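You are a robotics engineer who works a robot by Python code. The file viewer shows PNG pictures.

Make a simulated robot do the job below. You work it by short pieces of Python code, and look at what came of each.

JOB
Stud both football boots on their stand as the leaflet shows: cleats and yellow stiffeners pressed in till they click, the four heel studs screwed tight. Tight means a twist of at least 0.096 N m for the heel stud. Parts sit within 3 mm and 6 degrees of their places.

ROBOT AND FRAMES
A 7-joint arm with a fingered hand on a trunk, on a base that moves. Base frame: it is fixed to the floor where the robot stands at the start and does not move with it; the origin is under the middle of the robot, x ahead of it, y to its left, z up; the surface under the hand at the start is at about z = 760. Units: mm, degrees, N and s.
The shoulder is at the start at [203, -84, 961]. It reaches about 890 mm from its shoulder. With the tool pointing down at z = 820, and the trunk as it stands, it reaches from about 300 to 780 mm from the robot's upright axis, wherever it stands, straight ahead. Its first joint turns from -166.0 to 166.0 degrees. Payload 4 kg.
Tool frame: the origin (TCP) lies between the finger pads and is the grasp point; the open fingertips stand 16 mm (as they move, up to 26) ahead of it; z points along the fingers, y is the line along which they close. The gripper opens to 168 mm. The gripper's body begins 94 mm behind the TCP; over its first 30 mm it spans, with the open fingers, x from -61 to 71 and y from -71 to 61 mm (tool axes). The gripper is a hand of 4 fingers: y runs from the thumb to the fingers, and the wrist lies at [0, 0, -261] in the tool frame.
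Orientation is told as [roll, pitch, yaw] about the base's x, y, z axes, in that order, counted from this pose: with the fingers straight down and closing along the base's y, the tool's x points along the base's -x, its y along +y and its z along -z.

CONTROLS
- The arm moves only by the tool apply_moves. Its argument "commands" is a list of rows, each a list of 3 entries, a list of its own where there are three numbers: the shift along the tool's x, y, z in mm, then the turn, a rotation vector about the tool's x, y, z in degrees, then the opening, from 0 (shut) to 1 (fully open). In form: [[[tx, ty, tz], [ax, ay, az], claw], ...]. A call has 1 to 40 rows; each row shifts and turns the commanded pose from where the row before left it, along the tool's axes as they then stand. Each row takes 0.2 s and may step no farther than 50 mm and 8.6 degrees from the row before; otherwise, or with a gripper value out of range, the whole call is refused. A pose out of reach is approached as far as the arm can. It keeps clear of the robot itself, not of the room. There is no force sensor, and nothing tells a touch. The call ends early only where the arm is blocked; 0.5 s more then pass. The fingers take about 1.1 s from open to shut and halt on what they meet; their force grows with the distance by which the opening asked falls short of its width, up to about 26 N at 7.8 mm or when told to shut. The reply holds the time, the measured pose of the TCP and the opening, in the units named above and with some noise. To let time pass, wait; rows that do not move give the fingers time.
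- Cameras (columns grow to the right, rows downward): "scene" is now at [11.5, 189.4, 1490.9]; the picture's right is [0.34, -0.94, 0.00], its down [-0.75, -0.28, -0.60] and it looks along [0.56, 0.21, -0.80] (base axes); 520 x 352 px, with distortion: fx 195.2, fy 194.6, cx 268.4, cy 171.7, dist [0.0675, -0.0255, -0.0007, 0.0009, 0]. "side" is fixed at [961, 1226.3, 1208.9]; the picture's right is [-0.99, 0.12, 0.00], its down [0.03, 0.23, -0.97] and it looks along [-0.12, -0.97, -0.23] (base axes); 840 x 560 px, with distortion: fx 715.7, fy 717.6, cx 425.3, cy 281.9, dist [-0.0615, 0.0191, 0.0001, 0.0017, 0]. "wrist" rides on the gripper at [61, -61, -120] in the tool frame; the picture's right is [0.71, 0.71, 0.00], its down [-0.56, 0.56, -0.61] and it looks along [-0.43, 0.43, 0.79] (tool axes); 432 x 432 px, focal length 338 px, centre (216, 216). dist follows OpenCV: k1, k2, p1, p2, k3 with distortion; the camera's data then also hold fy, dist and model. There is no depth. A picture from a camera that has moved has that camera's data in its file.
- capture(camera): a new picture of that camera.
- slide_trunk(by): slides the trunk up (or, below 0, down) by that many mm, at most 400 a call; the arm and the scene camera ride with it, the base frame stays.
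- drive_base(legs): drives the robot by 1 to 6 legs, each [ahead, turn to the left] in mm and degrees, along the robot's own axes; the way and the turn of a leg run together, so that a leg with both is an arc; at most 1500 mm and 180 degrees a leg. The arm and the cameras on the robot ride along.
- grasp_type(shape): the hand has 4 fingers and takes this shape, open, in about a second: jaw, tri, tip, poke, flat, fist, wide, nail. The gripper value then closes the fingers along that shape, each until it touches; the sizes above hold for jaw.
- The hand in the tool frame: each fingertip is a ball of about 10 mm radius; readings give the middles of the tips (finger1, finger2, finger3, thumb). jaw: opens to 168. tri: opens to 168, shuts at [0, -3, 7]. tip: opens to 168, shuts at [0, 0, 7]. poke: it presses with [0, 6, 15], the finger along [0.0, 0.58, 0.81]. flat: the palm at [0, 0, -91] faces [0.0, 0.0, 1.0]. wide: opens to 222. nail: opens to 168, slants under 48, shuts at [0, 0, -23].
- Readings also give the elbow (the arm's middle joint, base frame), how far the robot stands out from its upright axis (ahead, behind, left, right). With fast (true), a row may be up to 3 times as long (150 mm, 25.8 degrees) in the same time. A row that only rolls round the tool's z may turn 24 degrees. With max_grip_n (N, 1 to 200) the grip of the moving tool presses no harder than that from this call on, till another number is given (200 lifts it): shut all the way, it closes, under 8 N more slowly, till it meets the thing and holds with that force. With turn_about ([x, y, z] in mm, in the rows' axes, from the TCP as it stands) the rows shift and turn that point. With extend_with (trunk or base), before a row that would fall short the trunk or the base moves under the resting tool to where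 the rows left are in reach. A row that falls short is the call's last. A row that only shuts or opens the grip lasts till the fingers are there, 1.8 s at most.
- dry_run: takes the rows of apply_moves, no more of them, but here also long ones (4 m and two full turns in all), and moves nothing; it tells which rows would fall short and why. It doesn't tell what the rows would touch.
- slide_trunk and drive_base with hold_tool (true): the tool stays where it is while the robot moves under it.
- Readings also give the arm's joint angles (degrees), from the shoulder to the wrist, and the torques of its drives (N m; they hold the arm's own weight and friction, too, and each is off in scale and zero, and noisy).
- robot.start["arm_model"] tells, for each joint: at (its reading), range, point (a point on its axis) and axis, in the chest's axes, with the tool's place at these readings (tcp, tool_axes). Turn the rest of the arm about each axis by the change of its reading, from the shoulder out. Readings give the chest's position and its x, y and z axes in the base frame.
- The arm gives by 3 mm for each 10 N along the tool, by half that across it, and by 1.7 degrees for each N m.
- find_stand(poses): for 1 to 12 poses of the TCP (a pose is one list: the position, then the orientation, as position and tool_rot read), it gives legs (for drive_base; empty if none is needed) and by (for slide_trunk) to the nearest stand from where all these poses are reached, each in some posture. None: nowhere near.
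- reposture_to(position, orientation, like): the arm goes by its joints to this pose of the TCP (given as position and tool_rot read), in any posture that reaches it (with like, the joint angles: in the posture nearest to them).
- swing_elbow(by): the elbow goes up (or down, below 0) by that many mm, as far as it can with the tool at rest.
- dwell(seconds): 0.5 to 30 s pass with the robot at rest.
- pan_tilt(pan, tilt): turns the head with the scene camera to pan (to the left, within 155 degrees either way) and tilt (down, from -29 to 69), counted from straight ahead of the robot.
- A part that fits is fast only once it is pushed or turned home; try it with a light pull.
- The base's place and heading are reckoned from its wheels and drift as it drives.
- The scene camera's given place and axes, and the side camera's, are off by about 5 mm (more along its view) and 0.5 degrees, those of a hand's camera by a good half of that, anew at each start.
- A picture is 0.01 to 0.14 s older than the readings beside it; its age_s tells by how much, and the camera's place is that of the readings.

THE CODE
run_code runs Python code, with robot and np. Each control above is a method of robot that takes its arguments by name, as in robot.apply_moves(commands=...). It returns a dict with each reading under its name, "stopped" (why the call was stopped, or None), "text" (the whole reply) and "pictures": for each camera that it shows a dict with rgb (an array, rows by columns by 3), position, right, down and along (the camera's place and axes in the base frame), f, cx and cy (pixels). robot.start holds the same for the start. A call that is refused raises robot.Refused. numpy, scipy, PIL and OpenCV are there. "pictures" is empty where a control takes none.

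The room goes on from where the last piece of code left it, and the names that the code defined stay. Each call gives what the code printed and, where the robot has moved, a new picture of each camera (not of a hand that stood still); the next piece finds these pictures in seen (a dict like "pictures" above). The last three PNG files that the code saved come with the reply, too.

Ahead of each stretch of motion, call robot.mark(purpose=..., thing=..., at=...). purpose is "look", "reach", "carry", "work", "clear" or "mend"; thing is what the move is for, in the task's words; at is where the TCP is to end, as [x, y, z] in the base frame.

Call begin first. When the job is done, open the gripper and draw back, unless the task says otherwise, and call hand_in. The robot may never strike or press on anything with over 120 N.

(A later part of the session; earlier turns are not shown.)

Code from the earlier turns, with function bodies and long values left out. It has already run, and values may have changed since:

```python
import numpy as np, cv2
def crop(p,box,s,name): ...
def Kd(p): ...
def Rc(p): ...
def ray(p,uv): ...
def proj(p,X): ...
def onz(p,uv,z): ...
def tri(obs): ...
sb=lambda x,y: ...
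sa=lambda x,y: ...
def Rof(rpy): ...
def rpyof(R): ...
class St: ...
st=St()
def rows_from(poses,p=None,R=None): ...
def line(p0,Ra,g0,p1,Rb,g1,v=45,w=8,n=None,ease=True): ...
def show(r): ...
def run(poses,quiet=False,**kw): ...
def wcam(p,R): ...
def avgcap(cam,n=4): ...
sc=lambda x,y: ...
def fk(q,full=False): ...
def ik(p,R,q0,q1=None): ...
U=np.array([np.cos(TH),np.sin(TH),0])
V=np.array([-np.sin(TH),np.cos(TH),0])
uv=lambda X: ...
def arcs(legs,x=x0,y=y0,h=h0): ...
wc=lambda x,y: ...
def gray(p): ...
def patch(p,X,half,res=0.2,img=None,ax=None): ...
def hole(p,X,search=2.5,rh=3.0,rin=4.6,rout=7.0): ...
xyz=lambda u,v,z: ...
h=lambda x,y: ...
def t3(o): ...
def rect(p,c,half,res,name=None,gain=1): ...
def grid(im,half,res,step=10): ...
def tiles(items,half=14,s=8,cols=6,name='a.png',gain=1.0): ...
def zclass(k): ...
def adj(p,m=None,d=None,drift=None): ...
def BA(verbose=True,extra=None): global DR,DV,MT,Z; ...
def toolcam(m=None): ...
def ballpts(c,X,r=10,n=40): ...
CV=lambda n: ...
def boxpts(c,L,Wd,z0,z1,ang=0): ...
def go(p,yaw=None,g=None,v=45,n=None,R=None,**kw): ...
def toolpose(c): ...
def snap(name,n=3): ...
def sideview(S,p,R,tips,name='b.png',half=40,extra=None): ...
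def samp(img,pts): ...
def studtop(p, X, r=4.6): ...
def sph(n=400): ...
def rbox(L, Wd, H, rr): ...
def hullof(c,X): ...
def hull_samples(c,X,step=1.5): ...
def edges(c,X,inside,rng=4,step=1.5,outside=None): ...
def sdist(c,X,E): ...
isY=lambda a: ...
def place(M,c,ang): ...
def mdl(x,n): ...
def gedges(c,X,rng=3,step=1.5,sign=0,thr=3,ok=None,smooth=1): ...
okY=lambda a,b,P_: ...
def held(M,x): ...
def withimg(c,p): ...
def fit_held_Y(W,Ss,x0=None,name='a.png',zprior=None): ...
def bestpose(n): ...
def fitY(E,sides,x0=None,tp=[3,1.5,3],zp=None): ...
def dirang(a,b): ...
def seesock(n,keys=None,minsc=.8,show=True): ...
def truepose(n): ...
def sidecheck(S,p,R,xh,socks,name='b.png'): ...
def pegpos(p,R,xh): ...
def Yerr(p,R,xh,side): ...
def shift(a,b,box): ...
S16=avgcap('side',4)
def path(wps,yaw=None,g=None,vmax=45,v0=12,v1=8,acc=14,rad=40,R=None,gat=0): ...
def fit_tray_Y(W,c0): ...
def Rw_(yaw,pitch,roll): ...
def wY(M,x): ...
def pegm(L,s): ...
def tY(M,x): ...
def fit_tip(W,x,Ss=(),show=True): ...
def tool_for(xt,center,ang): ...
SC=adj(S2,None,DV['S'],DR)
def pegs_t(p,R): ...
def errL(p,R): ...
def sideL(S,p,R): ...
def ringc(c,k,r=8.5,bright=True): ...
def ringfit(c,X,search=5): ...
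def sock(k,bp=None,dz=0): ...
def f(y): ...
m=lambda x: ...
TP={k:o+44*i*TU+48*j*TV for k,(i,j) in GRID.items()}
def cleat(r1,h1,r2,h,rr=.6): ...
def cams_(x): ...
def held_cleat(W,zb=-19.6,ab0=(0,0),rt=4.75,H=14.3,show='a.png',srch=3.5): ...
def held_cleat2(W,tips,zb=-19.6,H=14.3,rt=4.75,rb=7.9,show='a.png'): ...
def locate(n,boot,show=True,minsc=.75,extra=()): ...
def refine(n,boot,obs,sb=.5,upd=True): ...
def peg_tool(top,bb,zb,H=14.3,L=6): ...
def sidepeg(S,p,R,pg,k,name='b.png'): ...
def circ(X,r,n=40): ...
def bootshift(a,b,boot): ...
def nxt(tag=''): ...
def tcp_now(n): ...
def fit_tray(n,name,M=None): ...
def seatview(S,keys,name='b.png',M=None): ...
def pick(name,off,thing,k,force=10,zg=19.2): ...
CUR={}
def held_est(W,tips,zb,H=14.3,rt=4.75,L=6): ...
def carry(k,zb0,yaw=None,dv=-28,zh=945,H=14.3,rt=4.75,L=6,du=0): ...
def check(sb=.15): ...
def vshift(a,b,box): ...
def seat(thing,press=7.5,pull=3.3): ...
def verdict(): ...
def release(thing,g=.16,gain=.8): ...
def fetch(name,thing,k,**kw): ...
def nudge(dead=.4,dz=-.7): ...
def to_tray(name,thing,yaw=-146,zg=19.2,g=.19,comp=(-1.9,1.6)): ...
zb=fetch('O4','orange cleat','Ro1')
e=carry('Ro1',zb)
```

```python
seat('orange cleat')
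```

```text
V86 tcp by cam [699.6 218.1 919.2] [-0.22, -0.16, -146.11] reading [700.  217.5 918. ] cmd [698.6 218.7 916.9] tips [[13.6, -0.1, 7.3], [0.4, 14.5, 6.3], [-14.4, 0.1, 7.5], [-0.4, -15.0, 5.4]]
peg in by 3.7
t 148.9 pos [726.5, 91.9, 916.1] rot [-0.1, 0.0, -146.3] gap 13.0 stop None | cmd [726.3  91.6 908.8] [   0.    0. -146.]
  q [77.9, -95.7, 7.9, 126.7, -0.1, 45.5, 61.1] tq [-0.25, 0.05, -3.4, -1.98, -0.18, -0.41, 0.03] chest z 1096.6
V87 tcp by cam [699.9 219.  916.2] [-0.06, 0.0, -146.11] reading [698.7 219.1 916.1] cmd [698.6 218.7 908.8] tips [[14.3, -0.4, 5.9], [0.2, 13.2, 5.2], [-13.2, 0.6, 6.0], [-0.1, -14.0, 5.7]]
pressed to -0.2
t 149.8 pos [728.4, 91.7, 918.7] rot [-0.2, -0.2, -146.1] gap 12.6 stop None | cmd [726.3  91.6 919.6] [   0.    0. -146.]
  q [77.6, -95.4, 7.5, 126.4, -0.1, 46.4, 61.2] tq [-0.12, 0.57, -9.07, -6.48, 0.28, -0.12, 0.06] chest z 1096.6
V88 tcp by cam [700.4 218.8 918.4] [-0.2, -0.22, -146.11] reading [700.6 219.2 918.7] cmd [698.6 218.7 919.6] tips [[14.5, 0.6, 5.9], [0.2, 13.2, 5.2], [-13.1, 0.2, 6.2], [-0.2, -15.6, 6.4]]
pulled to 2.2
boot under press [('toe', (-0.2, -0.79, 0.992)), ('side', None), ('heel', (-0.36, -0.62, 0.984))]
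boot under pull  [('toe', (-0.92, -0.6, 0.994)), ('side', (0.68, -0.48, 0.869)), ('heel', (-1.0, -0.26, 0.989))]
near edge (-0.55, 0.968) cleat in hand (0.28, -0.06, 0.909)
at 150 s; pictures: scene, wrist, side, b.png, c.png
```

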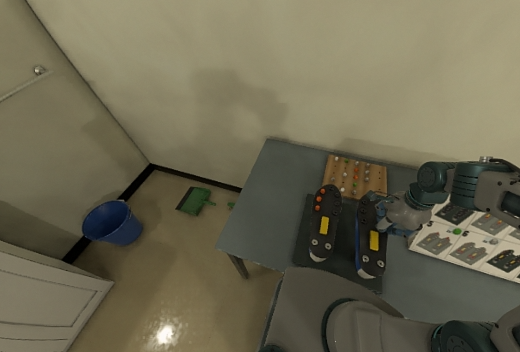

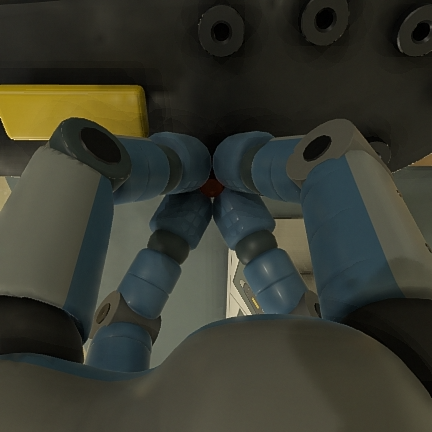

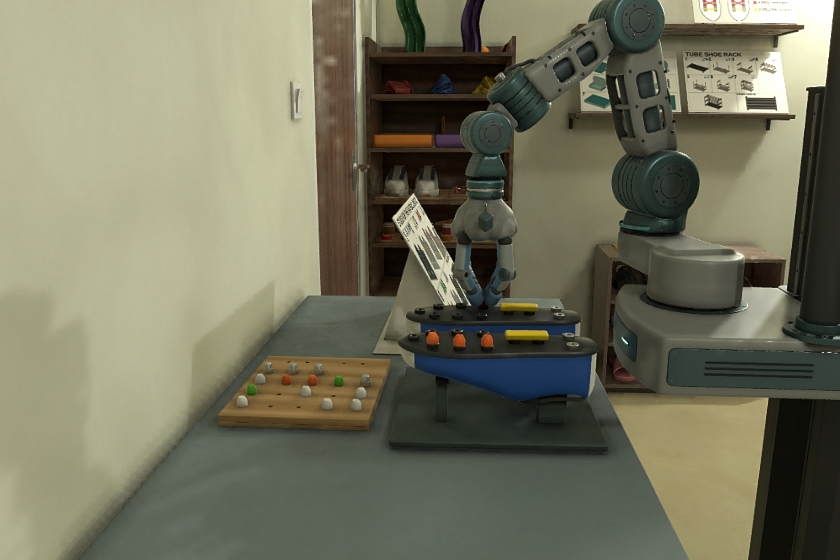

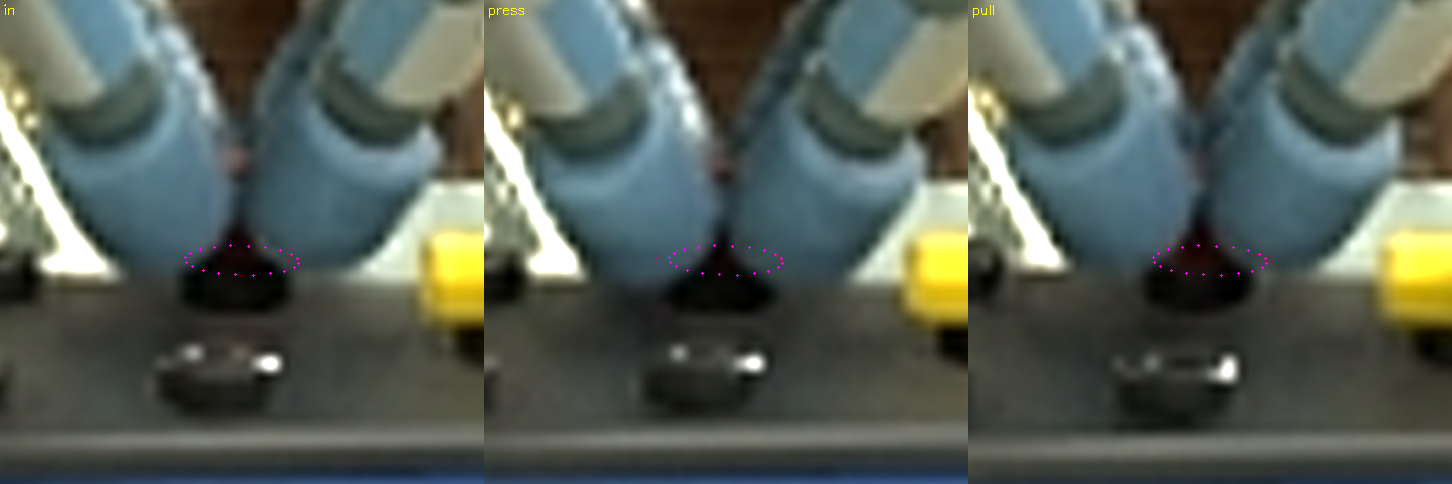

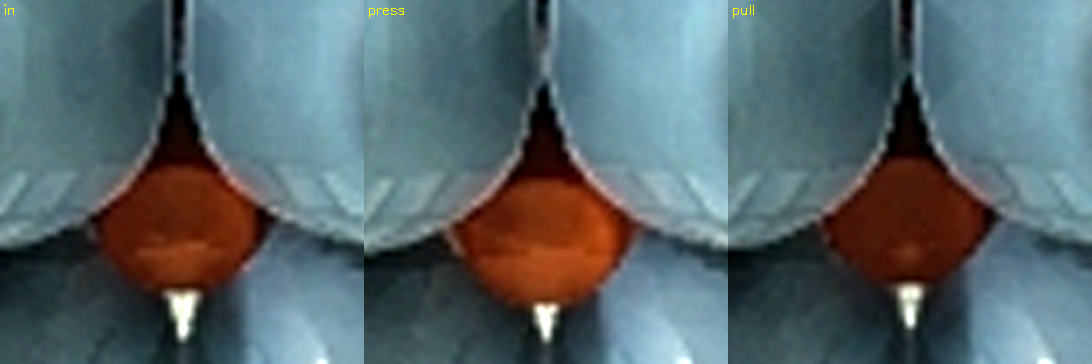

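```python
def topedge(W):
    a=W['rgb'][170:205,209:216].astype(float).mean(1)
    return a
for s in ('W','Wi','Wp','Wu'):
    a=topedge(CUR[s]);print(s,np.round(a[4:32,0]).astype(int).tolist())
```

```text
W [13, 11, 8, 9, 11, 14, 29, 39, 39, 37, 37, 35, 35, 34, 33, 34, 37, 47, 50, 48, 44, 41, 34, 25, 53, 57, 52, 43]
Wi [9, 7, 10, 9, 9, 11, 24, 33, 32, 31, 31, 30, 29, 29, 28, 29, 32, 41, 43, 41, 38, 35, 29, 20, 44, 48, 40, 35]
Wp [14, 15, 11, 13, 10, 11, 13, 16, 31, 40, 42, 41, 40, 40, 40, 41, 42, 45, 53, 53, 53, 50, 47, 44, 39, 33, 47, 35]
Wu [12, 7, 7, 5, 6, 19, 24, 24, 23, 23, 23, 24, 23, 23, 23, 24, 23, 26, 28, 25, 22, 20, 15, 37, 41, 27, 27, 25]
at 150 s; pictures: none, as the robot has not moved
```

```python
from scipy import ndimage as ndi
def slipm(Wa,Wb):
    # vertical shift (px) of the cleat's top seen between the fingers, by matching normalised gradients
    def pr(W):
        a=W['rgb'][172:203,210:215].astype(float).sum(2).mean(1);g=np.gradient(np.log(a+15));return g
    a,b=pr(Wa),pr(Wb);x=np.arange(len(a));best=[]
    for s in np.arange(-5,5.01,.1):
        bb=np.interp(x[5:-5]+s,x,b);best.append((np.corrcoef(a[5:-5],bb)[0,1],s))
    c,s=max(best);return round(s,1),round(c,2)
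_verdict=verdict
def verdict():
    _verdict();print('cleat vs free hold (px, - = drawn out): in',slipm(CUR['W'],CUR['Wi']),'press',slipm(CUR['W'],CUR['Wp']),'pull',slipm(CUR['W'],CUR['Wu']))
print(slipm(CUR['W'],CUR['Wi']),slipm(CUR['W'],CUR['Wp']),slipm(CUR['W'],CUR['Wu']))
release('orange cleat'); zb=fetch('O6','orange cleat','Ro2')
```

```text
(np.float64(-0.0), np.float64(1.0)) (np.float64(1.9), np.float64(0.93)) (np.float64(-1.2), np.float64(0.93))
socket off home [ 0.1 -0.5]
t 154.8 pos [1015.9, 106.5, 795.9] rot [-0.2, -0.2, -146.1] gap 33.0 stop None | cmd [1013.9  106.5  795.9] [   0.    0. -146.]
  q [42.8, -57.1, 58.9, 68.2, 0.0, 53.1, 57.6] tq [0.5, 0.07, -17.32, -5.89, 0.03, -0.08, 0.01] chest z 1096.6
V89 tcp by cam [982.1 284.5 795.5] [-0.11, -0.23, -146.12] reading [981.  284.7 795.9] cmd [979.  284.3 795.9] tips [[25.6, 1.1, 7.6], [0.6, 24.8, 7.0], [-25.9, 0.5, 6.0], [0.7, -26.3, 7.0]]
part - tcp [ -0.6  -1.9 -19. ]
seen part - tcp [ -0.3  -1.9 -19. ] 118
L [('toe', (-1.13, 0.33, 0.956)), ('side', (-0.16, 0.5, 0.992)), ('heel', (-0.56, -0.1, 0.989))]
R [('toe', (-0.73, -0.53, 0.969)), ('side', (-0.23, -0.6, 0.899)), ('heel', (-1.16, 0.73, 0.908))]
V90 tcp by cam [981.6 283.2 795.6] [-0.16, -0.17, -146.08] reading [979.7 282.3 796.3] cmd [978.8 283.1 796. ] tips [[25.6, 1.1, 7.6], [0.6, 24.8, 7.0], [-25.9, 0.5, 6.0], [0.7, -26.3, 7.0]]
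seen part - tcp [ -0.1   0.3 -19.3] 118
V91 tcp by cam [980.6 282.9 797.1] [-0.17, -0.13, -146.1] reading [980.6 283.8 797.2] cmd [978.8 283.1 796. ] tips [[13.6, 0.2, 6.8], [-0.2, 13.8, 7.0], [-12.8, 0.1, 5.8], [-0.9, -12.8, 7.3]]
V92 tcp by cam [979.2 283.7 801.2] [-0.18, -0.14, -146.01] reading [980.1 282.2 800.7] cmd [978.8 283.1 800. ] tips [[13.6, 0.2, 6.8], [-0.2, 13.8, 7.0], [-12.8, 0.1, 5.8], [-0.9, -12.8, 7.3]]
zb -19.86 slip px (-0.46, 0.3, 0.985)
at 158 s; pictures: scene, wrist, side, b.png, a.png, c.png
```

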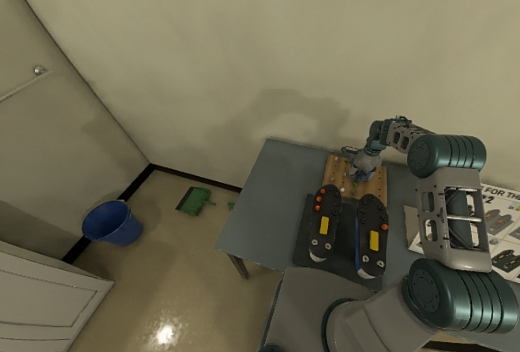

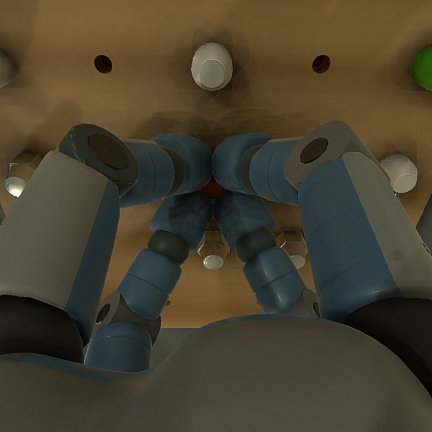

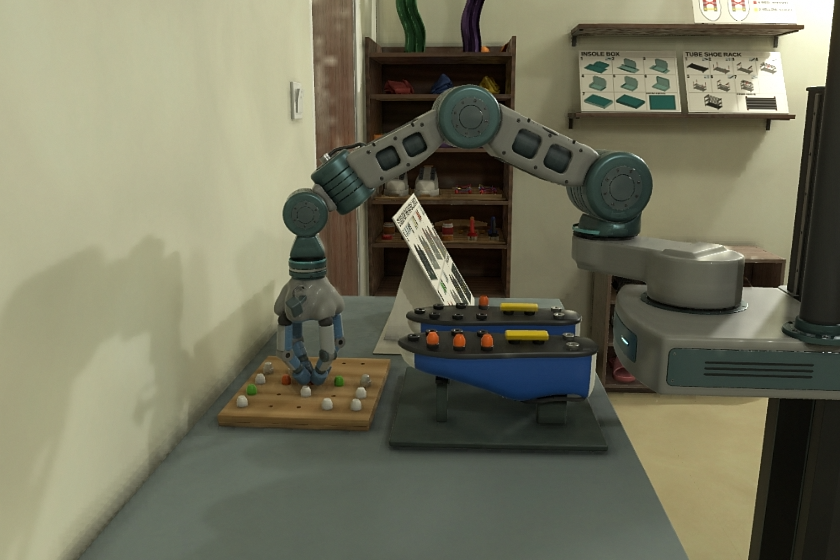

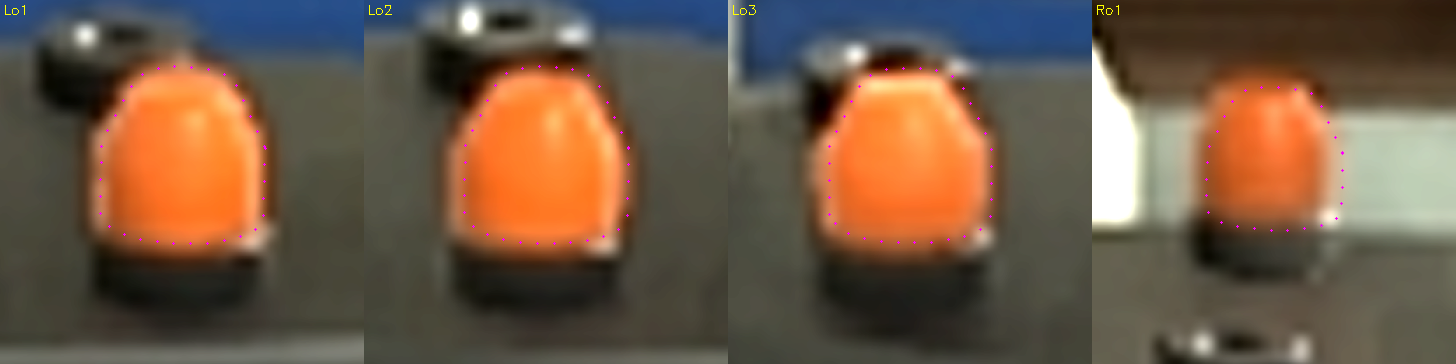

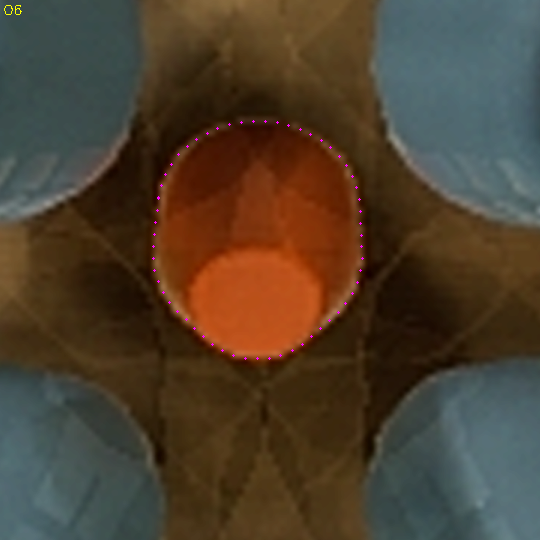

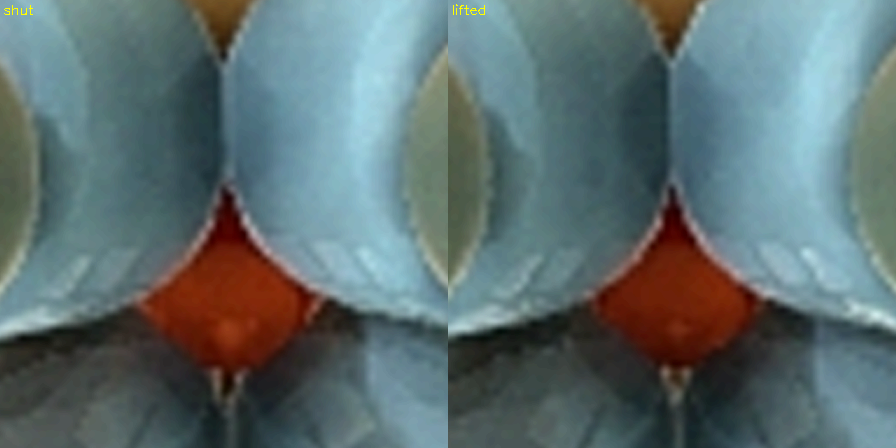

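```python
S=avgcap('side',10)
tiles([(s,proj(SC,sock(k,dz=6))[0],n+k,[]) for s,n,k in((S16,'old ','Ro1'),(S,'now ','Ro1'),(S16,'old ','Lo1'),(S,'now ','Lo1'))],half=14,s=13,cols=4,gain=1.8,name='b.png')
for k in ('Ro1','Lo1','Lo2','Lo3'):
    q=proj(SC,sock(k,dz=6))[0];x=int(round(q[0]-.7));y=int(round(q[1]))
    for s in (S16,S):
        print(k,y-11,np.round(s['rgb'][y-11:y+14,x-1:x+2].astype(float).mean((1,2))).astype(int).tolist())
```

```text
Ro1 291 [26, 24, 24, 37, 43, 40, 63, 97, 106, 106, 106, 108, 101, 54, 57, 38, 15, 12, 11, 39, 51, 53, 56, 26, 49]
Ro1 291 [27, 26, 27, 34, 47, 63, 85, 83, 79, 74, 72, 67, 68, 61, 52, 35, 29, 26, 19, 41, 45, 48, 44, 31, 52]
Lo1 330 [48, 47, 48, 43, 22, 22, 19, 23, 39, 41, 41, 42, 42, 44, 41, 39, 50, 18, 17, 13, 14, 19, 30, 62, 46]
Lo1 330 [51, 48, 51, 64, 89, 103, 89, 92, 90, 87, 84, 83, 80, 76, 74, 76, 63, 26, 19, 16, 13, 18, 23, 36, 62]
Lo2 330 [33, 59, 41, 17, 15, 13, 32, 37, 42, 43, 45, 46, 47, 42, 28, 39, 28, 22, 18, 15, 18, 24, 29, 45, 40]
Lo2 330 [48, 64, 32, 34, 86, 93, 94, 101, 96, 92, 89, 86, 83, 80, 79, 80, 58, 26, 22, 18, 14, 22, 30, 32, 47]
Lo3 327 [44, 46, 45, 26, 19, 37, 13, 11, 8, 13, 41, 44, 45, 48, 54, 26, 53, 32, 20, 17, 15, 27, 33, 38, 39]
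Lo3 327 [45, 48, 56, 20, 34, 126, 108, 100, 101, 99, 93, 90, 86, 81, 73, 72, 67, 48, 25, 20, 16, 15, 15, 16, 31]
at 158 s; pictures: b.png
```

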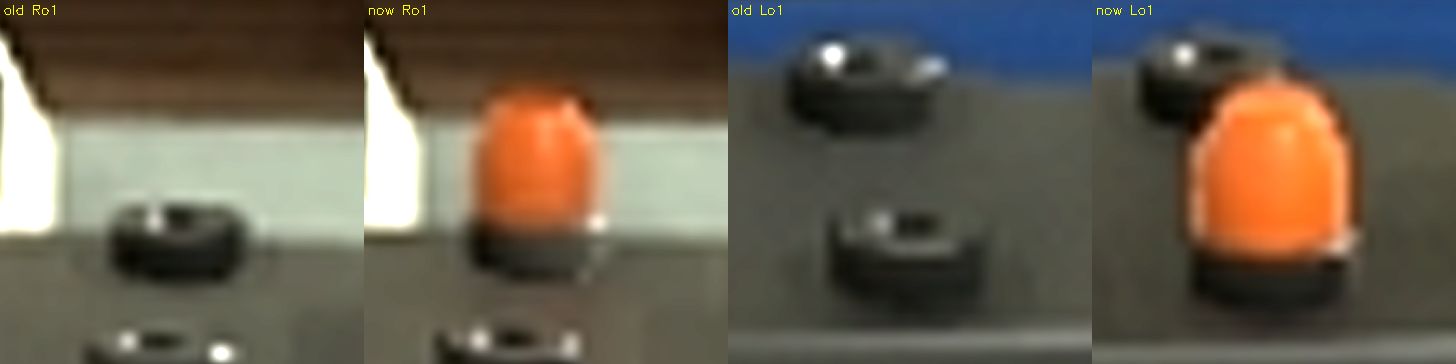

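```python
e=carry('Ro2',zb)
print(e)
```

```text
t 161.4 pos [761.7, 56.1, 945.4] rot [-0.1, -0.1, -146.1] gap 9.3 stop None | cmd [759.9  57.9 945. ] [   0.    0. -146.]
  q [78.6, -90.0, 11.1, 115.7, 0.0, 53.3, 54.7] tq [-0.24, 0.59, -9.37, -6.34, -0.11, 0.1, 0.05] chest z 1100.1
V93 tcp by cam [739.8 191.2 944.9] [-0.08, -0.05, -146.05] reading [739.7 190.1 945.4] cmd [737.6 191.5 945. ] tips [[12.4, -0.6, 6.7], [-0.2, 13.8, 7.0], [-12.5, -0.4, 5.0], [0.2, -12.5, 5.8]]
   Ro2 0.92 [207.   96.6] off [0.08, -1.35]
   Ro3 0.9 [283.2  79.6] off [-0.24, -1.37]
 true tcp [739.8 191.5 945.1] boot [-0.47, -1.0, 0.0, -0.13, 0.0, 0.04]
fingers [0.42, -0.49] top 0.42 -0.39 base b 0.71
peg err [  2.3 -27.4  21.3]
t 162.9 pos [764.0, 84.6, 927.5] rot [-0.1, -0.2, -146.1] gap 9.0 stop None | cmd [763.5  84.7 927.3] [   0.    0. -146.]
  q [76.3, -92.6, 12.5, 117.9, 0.0, 49.9, 59.5] tq [0.53, 0.29, -10.01, -5.87, -0.13, 0.02, 0.02] chest z 1100.1
V94 tcp by cam [738.1 218.4 928.5] [-0.09, -0.15, -146.09] reading [736.9 218.6 927.5] cmd [736.4 218.5 927.3] tips [[12.8, 0.7, 6.0], [-0.2, 13.8, 7.0], [-12.5, -0.4, 5.0], [0.2, -12.5, 5.8]]
   Rg 0.87 [362.9  86.4] off [1.19, -1.45]
   Ri1 0.88 [127.4  28.4] off [2.0, -1.46]
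   Ri3 0.87 [315.4  27.7] off [1.61, -1.66]
 true tcp [736.6 219.9 929. ] boot [-0.4, -1.1, 0.0, -0.19, 0.0, 0.04]
peg err [-1.   1.1  5.2]
[-0.8  1.2  5.2]
at 163 s; pictures: scene, wrist, side, a.png, b.png
```

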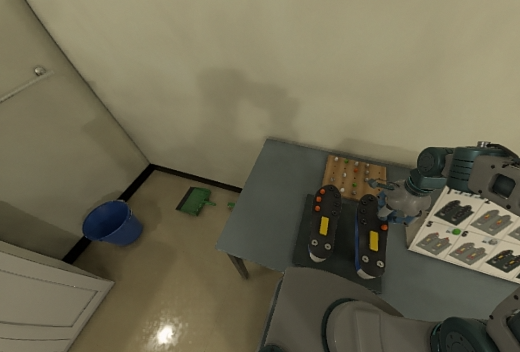

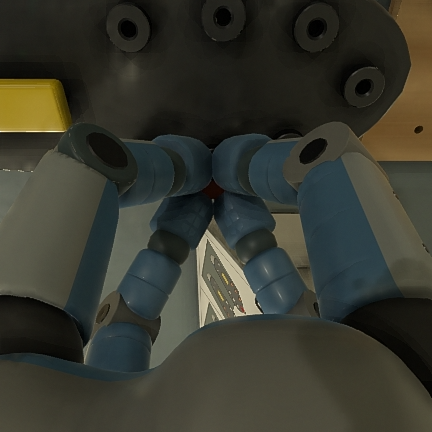

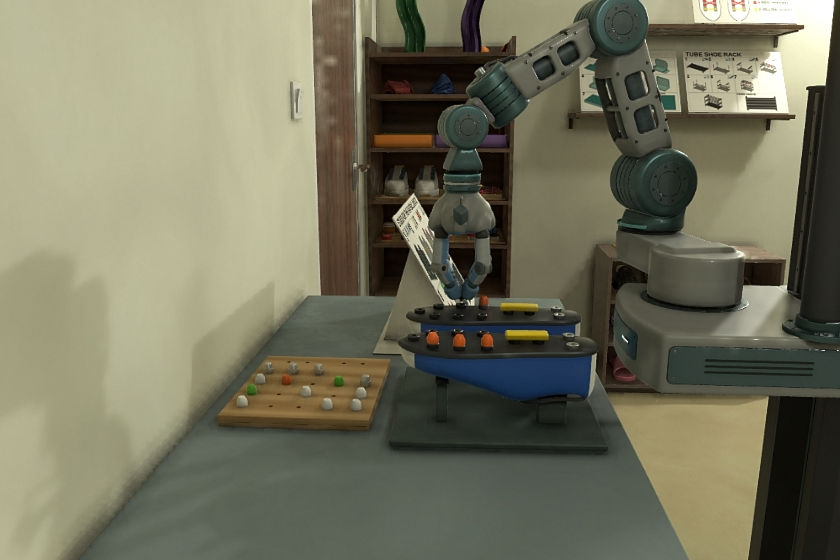

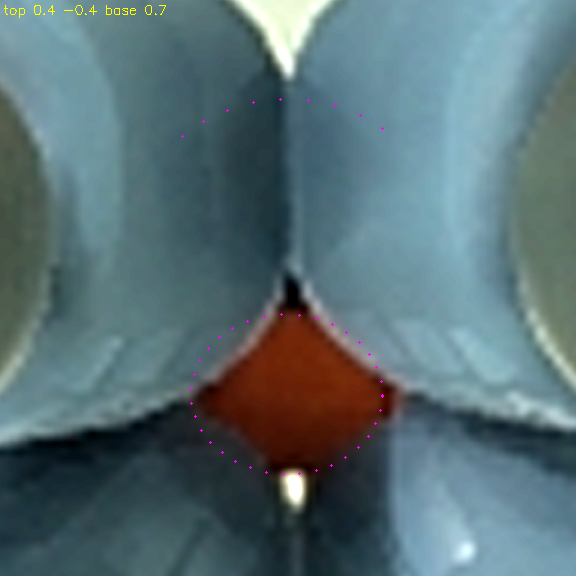

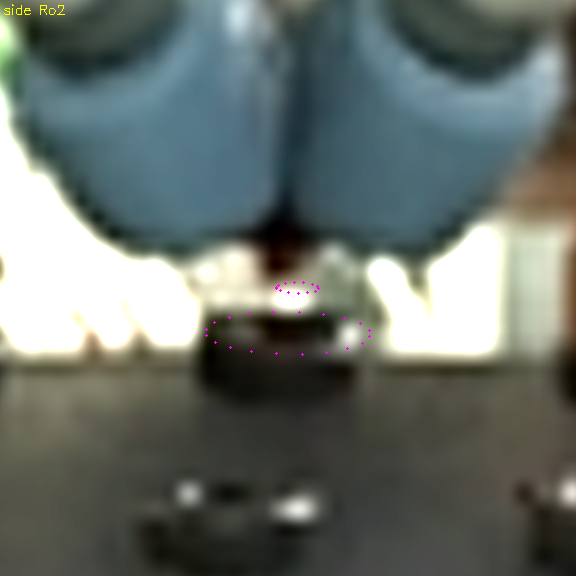

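```python
seat('orange cleat')
```

```text
V95 tcp by cam [738.5 217.4 918.8] [-0.19, -0.24, -146.12] reading [738.6 217.  918.9] cmd [737.1 217.8 918.5] tips [[12.8, 0.7, 6.0], [0.3, 14.1, 5.3], [-12.5, -0.4, 5.0], [0.2, -12.5, 5.8]]
peg in by 5.0
t 165.6 pos [764.5, 82.9, 917.1] rot [0.0, 0.0, -146.1] gap 8.9 stop None | cmd [764.   83.8 910.4] [   0.    0. -146.]
  q [76.3, -92.2, 14.0, 118.6, -0.1, 47.5, 59.2] tq [-0.27, 0.09, -5.04, -2.74, -0.11, -0.4, 0.05] chest z 1099.7
V96 tcp by cam [739.1 216.8 918.4] [-0.09, 0.05, -146.01] reading [737.7 217.  917.1] cmd [737.1 217.8 910.4] tips [[12.8, 0.7, 6.0], [0.3, 14.1, 5.3], [-12.5, -0.4, 5.0], [0.2, -12.5, 5.8]]
pressed to -0.1
t 166.8 pos [763.7, 84.2, 921.5] rot [-0.2, -0.2, -146.1] gap 8.9 stop None | cmd [764.   83.8 921.2] [   0.    0. -146.]
  q [76.1, -92.1, 13.2, 118.6, -0.1, 48.4, 59.4] tq [0.22, 0.67, -10.72, -7.32, 0.35, -0.52, 0.03] chest z 1098.8
V97 tcp by cam [737.  218.4 920.9] [-0.24, -0.26, -146.08] reading [736.7 218.1 921.5] cmd [737.1 217.8 921.2] tips [[12.8, 0.7, 6.0], [0.3, 12.9, 5.9], [-12.5, -0.4, 5.0], [0.2, -12.5, 5.8]]
pulled to 3.4
boot under press [('toe', (0.18, -0.33, 0.992)), ('side', (2.87, -0.94, 0.957)), ('heel', (-0.03, -0.54, 0.991))]
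boot under pull  [('toe', (0.35, -1.66, 0.993)), ('side', (6.34, -0.91, 0.967)), ('heel', (0.33, -0.15, 0.99))]
near edge (-1.15, 0.942) cleat in hand (-0.76, 0.38, 0.989)
cleat vs free hold (px, - = drawn out): in (np.float64(-0.1), np.float64(0.94)) press (np.float64(0.3), np.float64(0.88)) pull (np.float64(0.1), np.float64(0.69))
at 167 s; pictures: scene, wrist, side, b.png, c.png
```

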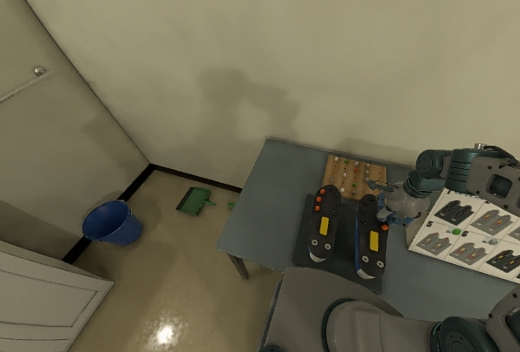

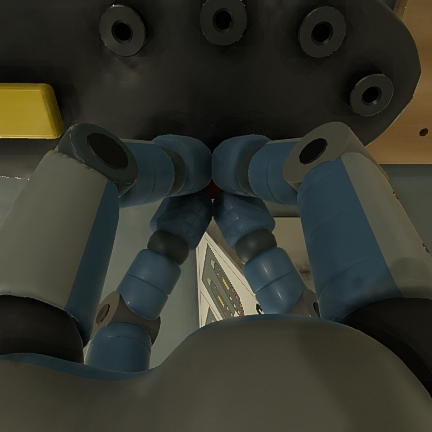

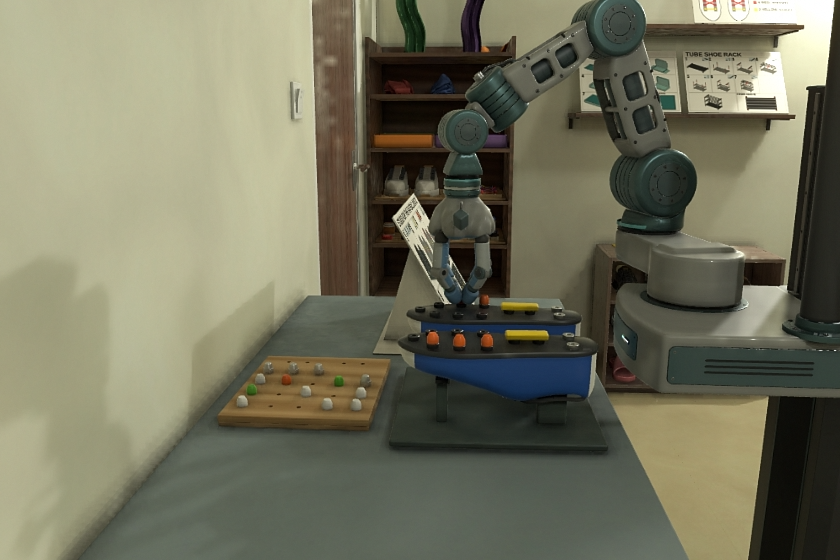

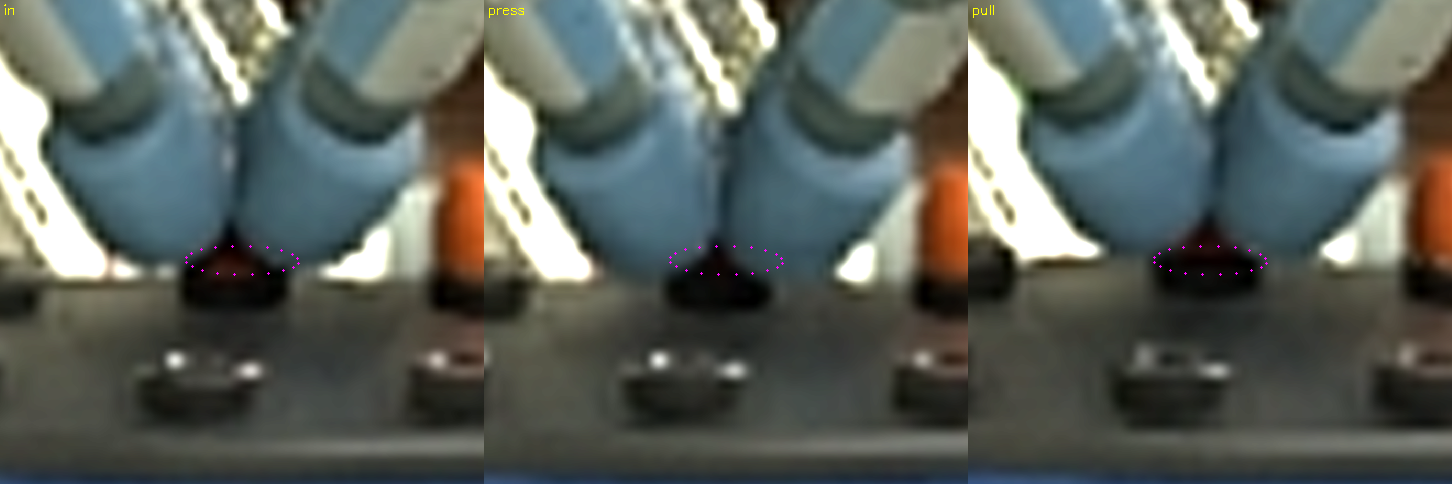

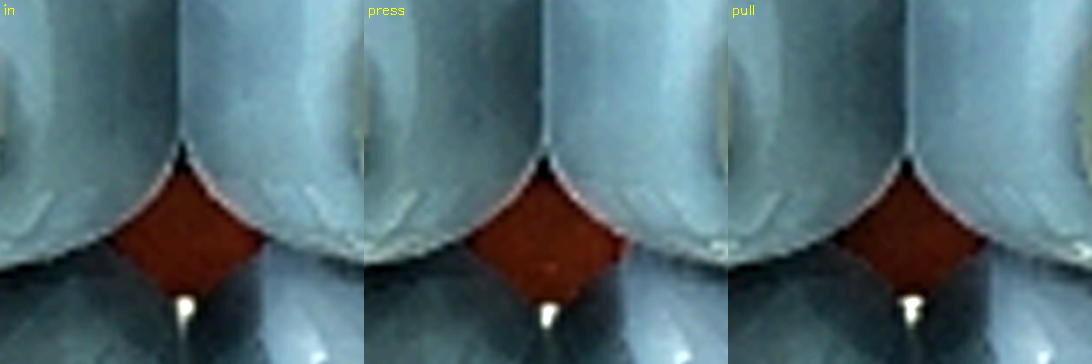

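```python
release('orange cleat'); zb=fetch('O5','orange cleat','Ro3',comp=(-1.6,-.3),zg=18.8)
```

```text
socket off home [-1.3 -1.8]
t 172.2 pos [1057.3, 94.6, 795.3] rot [-0.1, -0.2, -146.1] gap 31.7 stop None | cmd [1057.    96.   795.5] [   0.    0. -146.]
  q [35.2, -46.6, 65.8, 55.5, 0.1, 59.0, 54.6] tq [0.24, 0.12, -16.77, -5.73, -0.03, -0.24, 0.03] chest z 1099.1
V98 tcp by cam [1024.6  279.   795.3] [-0.07, -0.28, -146.18] reading [1023.8  280.3  795.3] cmd [1023.3  281.7  795.5] tips [[25.5, 0.0, 6.9], [0.1, 26.2, 6.0], [-24.5, 0.2, 7.3], [-0.3, -25.5, 7.5]]
part - tcp [  0.7   2.3 -18.6]
seen part - tcp [  0.4   2.1 -18.6] 119
L [('toe', (-1.11, 0.35, 0.954)), ('side', (-0.2, 0.5, 0.992)), ('heel', (-0.57, -0.1, 0.987))]
R [('toe', (-0.76, -0.73, 0.974)), ('side', (-0.02, -0.95, 0.909)), ('heel', (-1.3, 0.91, 0.842))]
V99 tcp by cam [1025.3  283.3  795.6] [-0.13, -0.1, -146.1] reading [1024.7  282.8  795.5] cmd [1023.6  283.1  795.9] tips [[26.0, 0.5, 6.6], [0.1, 26.2, 6.0], [-24.4, 0.4, 5.9], [-0.3, -25.5, 7.5]]
seen part - tcp [ -0.   -0.4 -18.9] 119
V100 tcp by cam [1025.  283.  796.] [-0.14, -0.15, -146.12] reading [1024.5  282.6  796. ] cmd [1023.6  283.1  795.9] tips [[14.7, 0.3, 6.7], [-0.9, 16.2, 6.9], [-15.2, -0.2, 6.7], [-0.2, -13.8, 7.4]]
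V101 tcp by cam [1024.2  282.2  800.5] [-0.16, -0.13, -146.1] reading [1024.4  282.6  798.9] cmd [1023.6  283.1  799.9] tips [[14.4, -0.5, 6.8], [-0.3, 15.0, 6.0], [-13.4, 0.4, 6.0], [0.3, -14.2, 6.4]]
zb -19.09 slip px (-1.02, 2.12, 0.766)
at 175 s; pictures: scene, wrist, side, b.png, a.png, c.png
```

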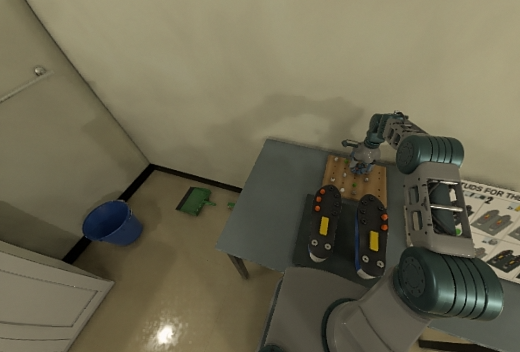

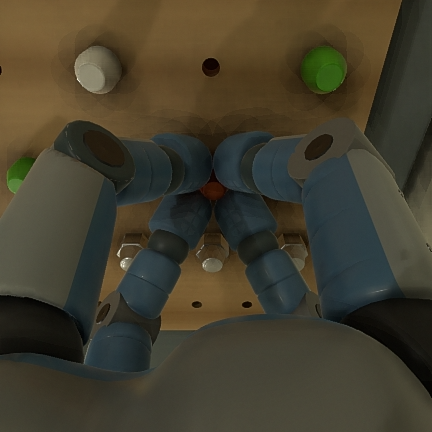

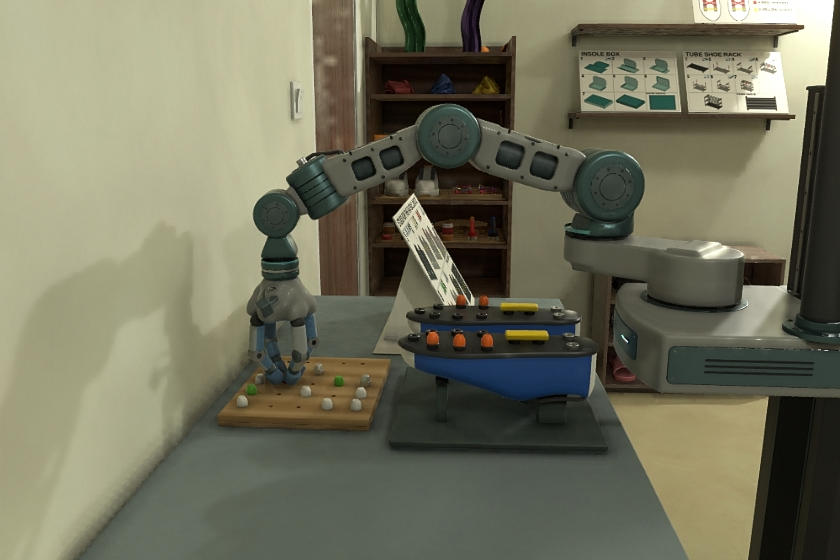

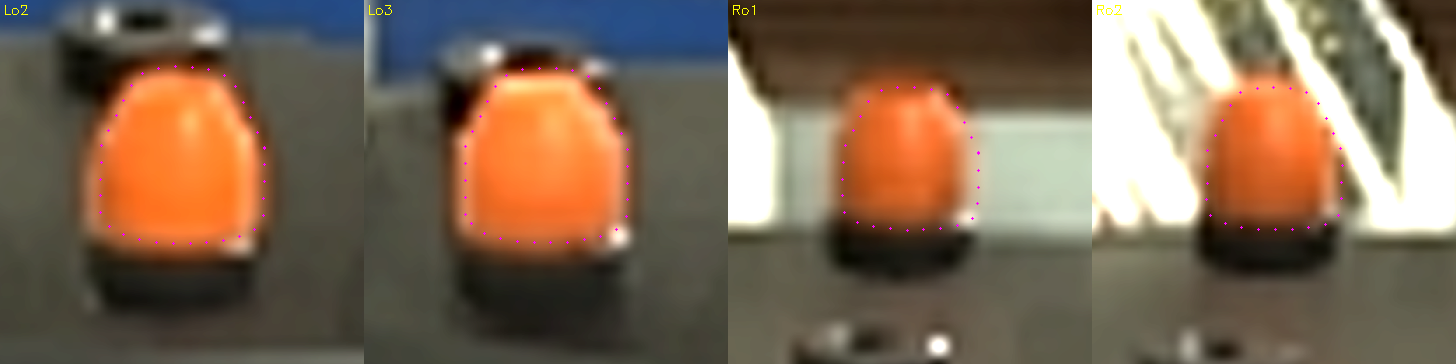

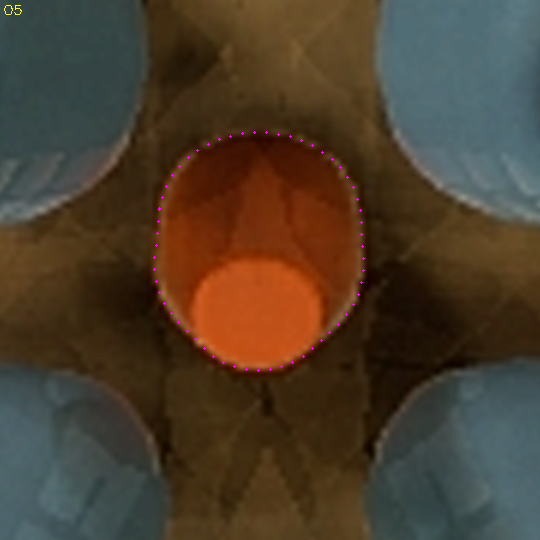

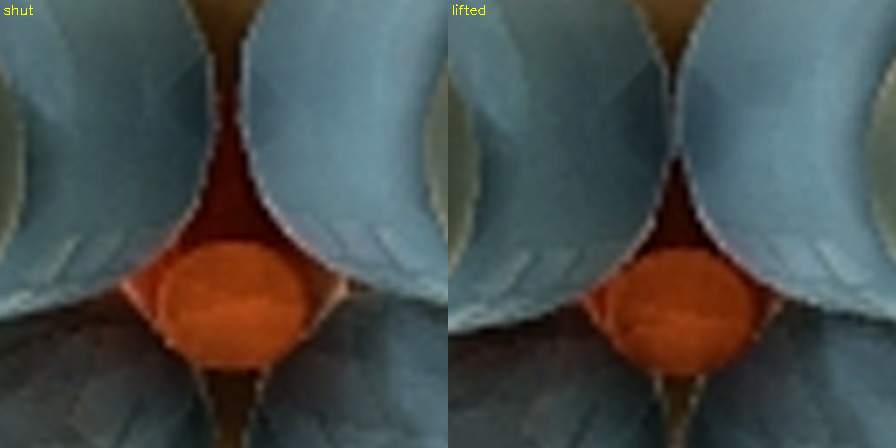

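```python
e=carry('Ro3',zb)
print(e)
```

```text
t 177.7 pos [799.3, 57.6, 946.5] rot [-0.1, -0.1, -146.1] gap 11.2 stop None | cmd [797.9  58.  945. ] [   0.    0. -146.]
  q [74.2, -85.9, 15.9, 109.1, 0.0, 55.1, 55.0] tq [-0.48, 0.64, -10.34, -6.46, -0.14, 0.08, 0.07] chest z 1098.9
V102 tcp by cam [777.5 199.1 946.4] [-0.12, -0.18, -146.03] reading [776.5 198.2 946.5] cmd [775.1 198.4 945. ] tips [[14.4, -0.5, 6.8], [-0.3, 15.0, 6.0], [-13.4, 0.4, 6.0], [0.3, -14.2, 6.4]]
   Rg 0.91 [270.7  31.8] off [0.36, -2.27]
   Ro3 0.87 [206.9  98.9] off [0.02, -2.17]
 true tcp [777.1 199.4 946.2] boot [-0.27, -1.61, 0.0, -0.52, 0.0, -0.0]
fingers [0.64, 0.07] top 0.84 -0.03 base b 2.17
peg err [  2.6 -25.5  23.4]
t 178.9 pos [802.4, 82.6, 927.0] rot [-0.1, -0.2, -146.1] gap 11.3 stop None | cmd [800.9  83.6 925.7] [   0.    0. -146.]
  q [72.3, -87.8, 17.6, 111.1, 0.0, 51.6, 58.8] tq [-0.27, 0.09, -10.55, -5.85, -0.14, -0.06, 0.07] chest z 1098.9
V103 tcp by cam [774.7 224.2 926.2] [-0.16, -0.12, -146.2] reading [775.1 223.4 927. ] cmd [773.4 224.1 925.7] tips [[14.4, -0.5, 6.8], [-0.3, 15.0, 6.0], [-13.4, 0.4, 6.0], [0.3, -14.2, 6.4]]
   Rg 0.82 [276.5 100.8] off [-0.2, 0.62]
   Ri1 0.87 [35.4 44.7] off [0.5, 0.2]
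   Ri2 0.84 [127.1  33.4] off [0.2, 0.21]
   Ri3 0.9 [219.9  44.8] off [-0.2, 0.07]
 true tcp [774.8 224.1 927.3] boot [-0.26, -1.65, 0.0, -0.5, 0.0, -0.0]
peg err [ 0.3 -0.8  4.5]
[ 0.2 -0.9  4.5]
at 179 s; pictures: scene, wrist, side, a.png, b.png
```

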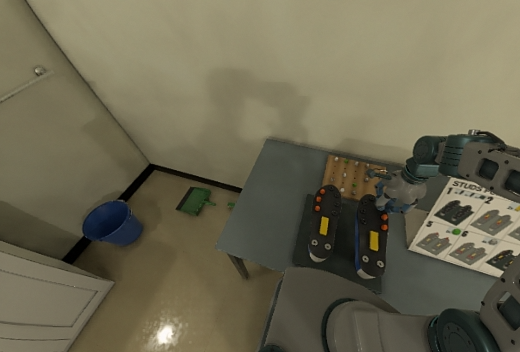

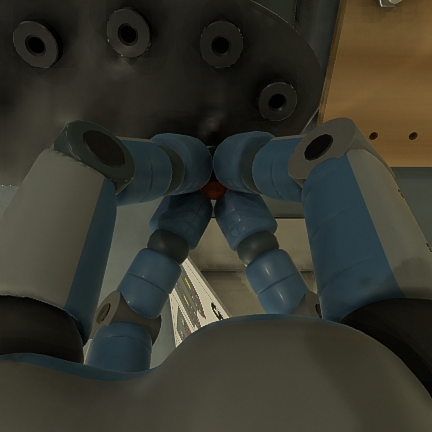

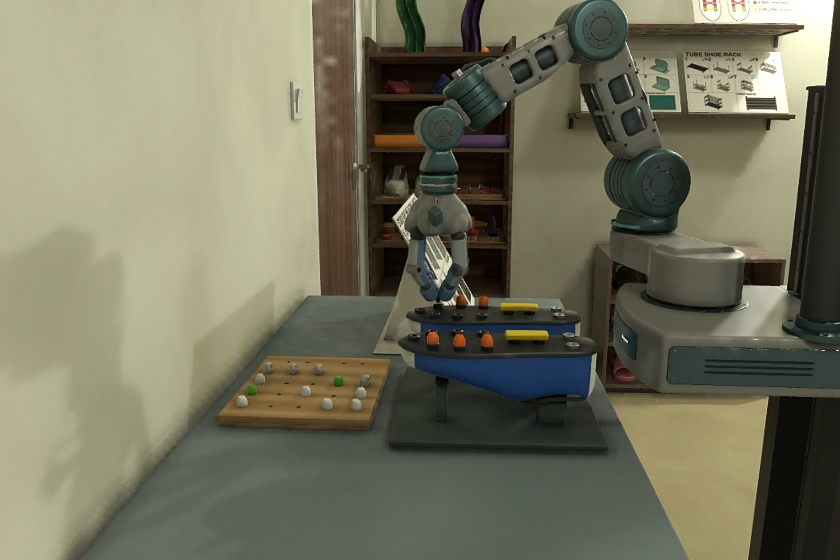

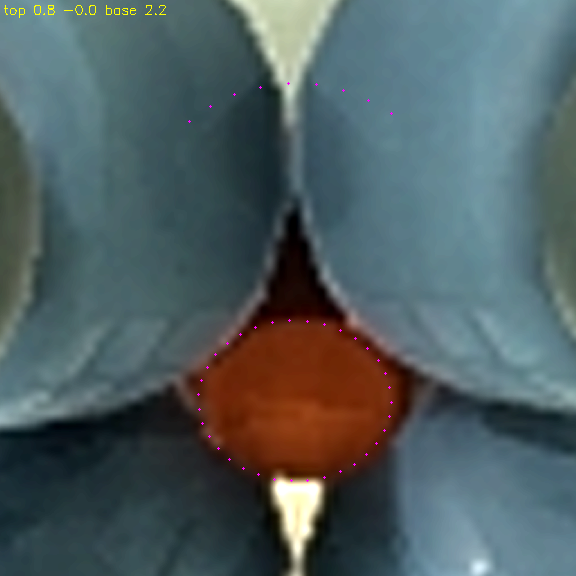

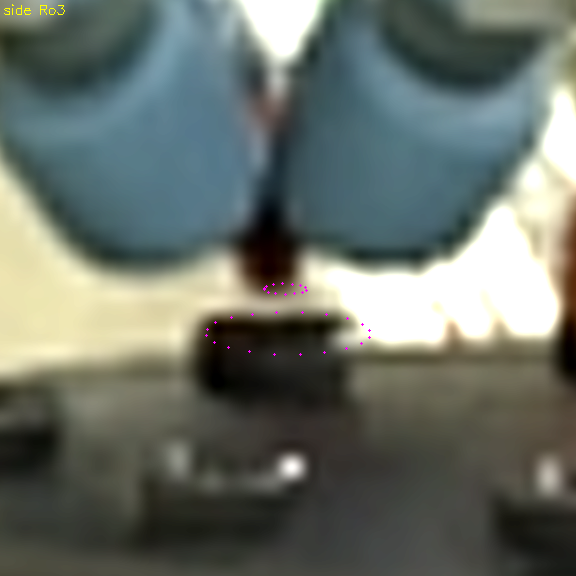

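```python
seat('orange cleat')
```

```text
V104 tcp by cam [774.9 224.8 919.1] [-0.2, -0.19, -146.15] reading [774.9 224.7 919.9] cmd [773.2 224.5 917.4] tips [[14.4, -0.5, 6.8], [-0.3, 15.0, 6.0], [-13.4, 0.4, 6.0], [0.3, -14.2, 6.4]]
peg in by 3.3
t 181.1 pos [801.8, 82.9, 916.0] rot [0.0, 0.1, -146.1] gap 11.6 stop None | cmd [800.8  84.  909.3] [   0.    0. -146.]
  q [74.0, -89.6, 19.6, 110.5, -0.1, 49.9, 58.9] tq [0.4, 0.98, -4.55, -2.67, 0.1, -0.6, 0.01] chest z 1097.0
V105 tcp by cam [774.7 224.5 915.7] [-0.03, 0.09, -146.09] reading [774.4 223.6 916. ] cmd [773.2 224.5 909.3] tips [[13.9, 0.4, 6.4], [0.8, 13.9, 5.9], [-13.5, 0.0, 7.6], [0.3, -14.2, 6.4]]
pressed to -0.9
t 182.2 pos [801.0, 83.7, 920.4] rot [-0.2, -0.2, -146.1] gap 11.1 stop None | cmd [800.8  84.  920.1] [   0.    0. -146.]
  q [73.7, -89.4, 18.8, 110.5, -0.1, 50.9, 59.0] tq [0.16, 0.31, -11.2, -6.36, 0.0, -0.08, 0.05] chest z 1096.8
V106 tcp by cam [773.8 224.8 922.2] [-0.2, -0.22, -146.15] reading [773.5 224.2 920.4] cmd [773.2 224.5 920.1] tips [[13.9, 0.4, 6.4], [0.6, 12.6, 6.5], [-13.2, -0.5, 6.6], [-0.2, -13.3, 5.6]]
pulled to 4.5
boot under press [('toe', (0.27, -0.16, 0.992)), ('side', (-1.07, -0.77, 0.97)), ('heel', (0.0, -0.62, 0.984))]
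boot under pull  [('toe', (0.24, 0.03, 0.998)), ('side', (-0.24, 0.2, 0.982)), ('heel', (0.08, 0.16, 0.986))]
near edge (0.2, 0.994) cleat in hand (-0.35, 2.58, 0.863)
cleat vs free hold (px, - = drawn out): in (np.float64(-0.0), np.float64(1.0)) press (np.float64(1.6), np.float64(0.88)) pull (np.float64(4.7), np.float64(0.31))
at 182 s; pictures: scene, wrist, side, b.png, c.png
```

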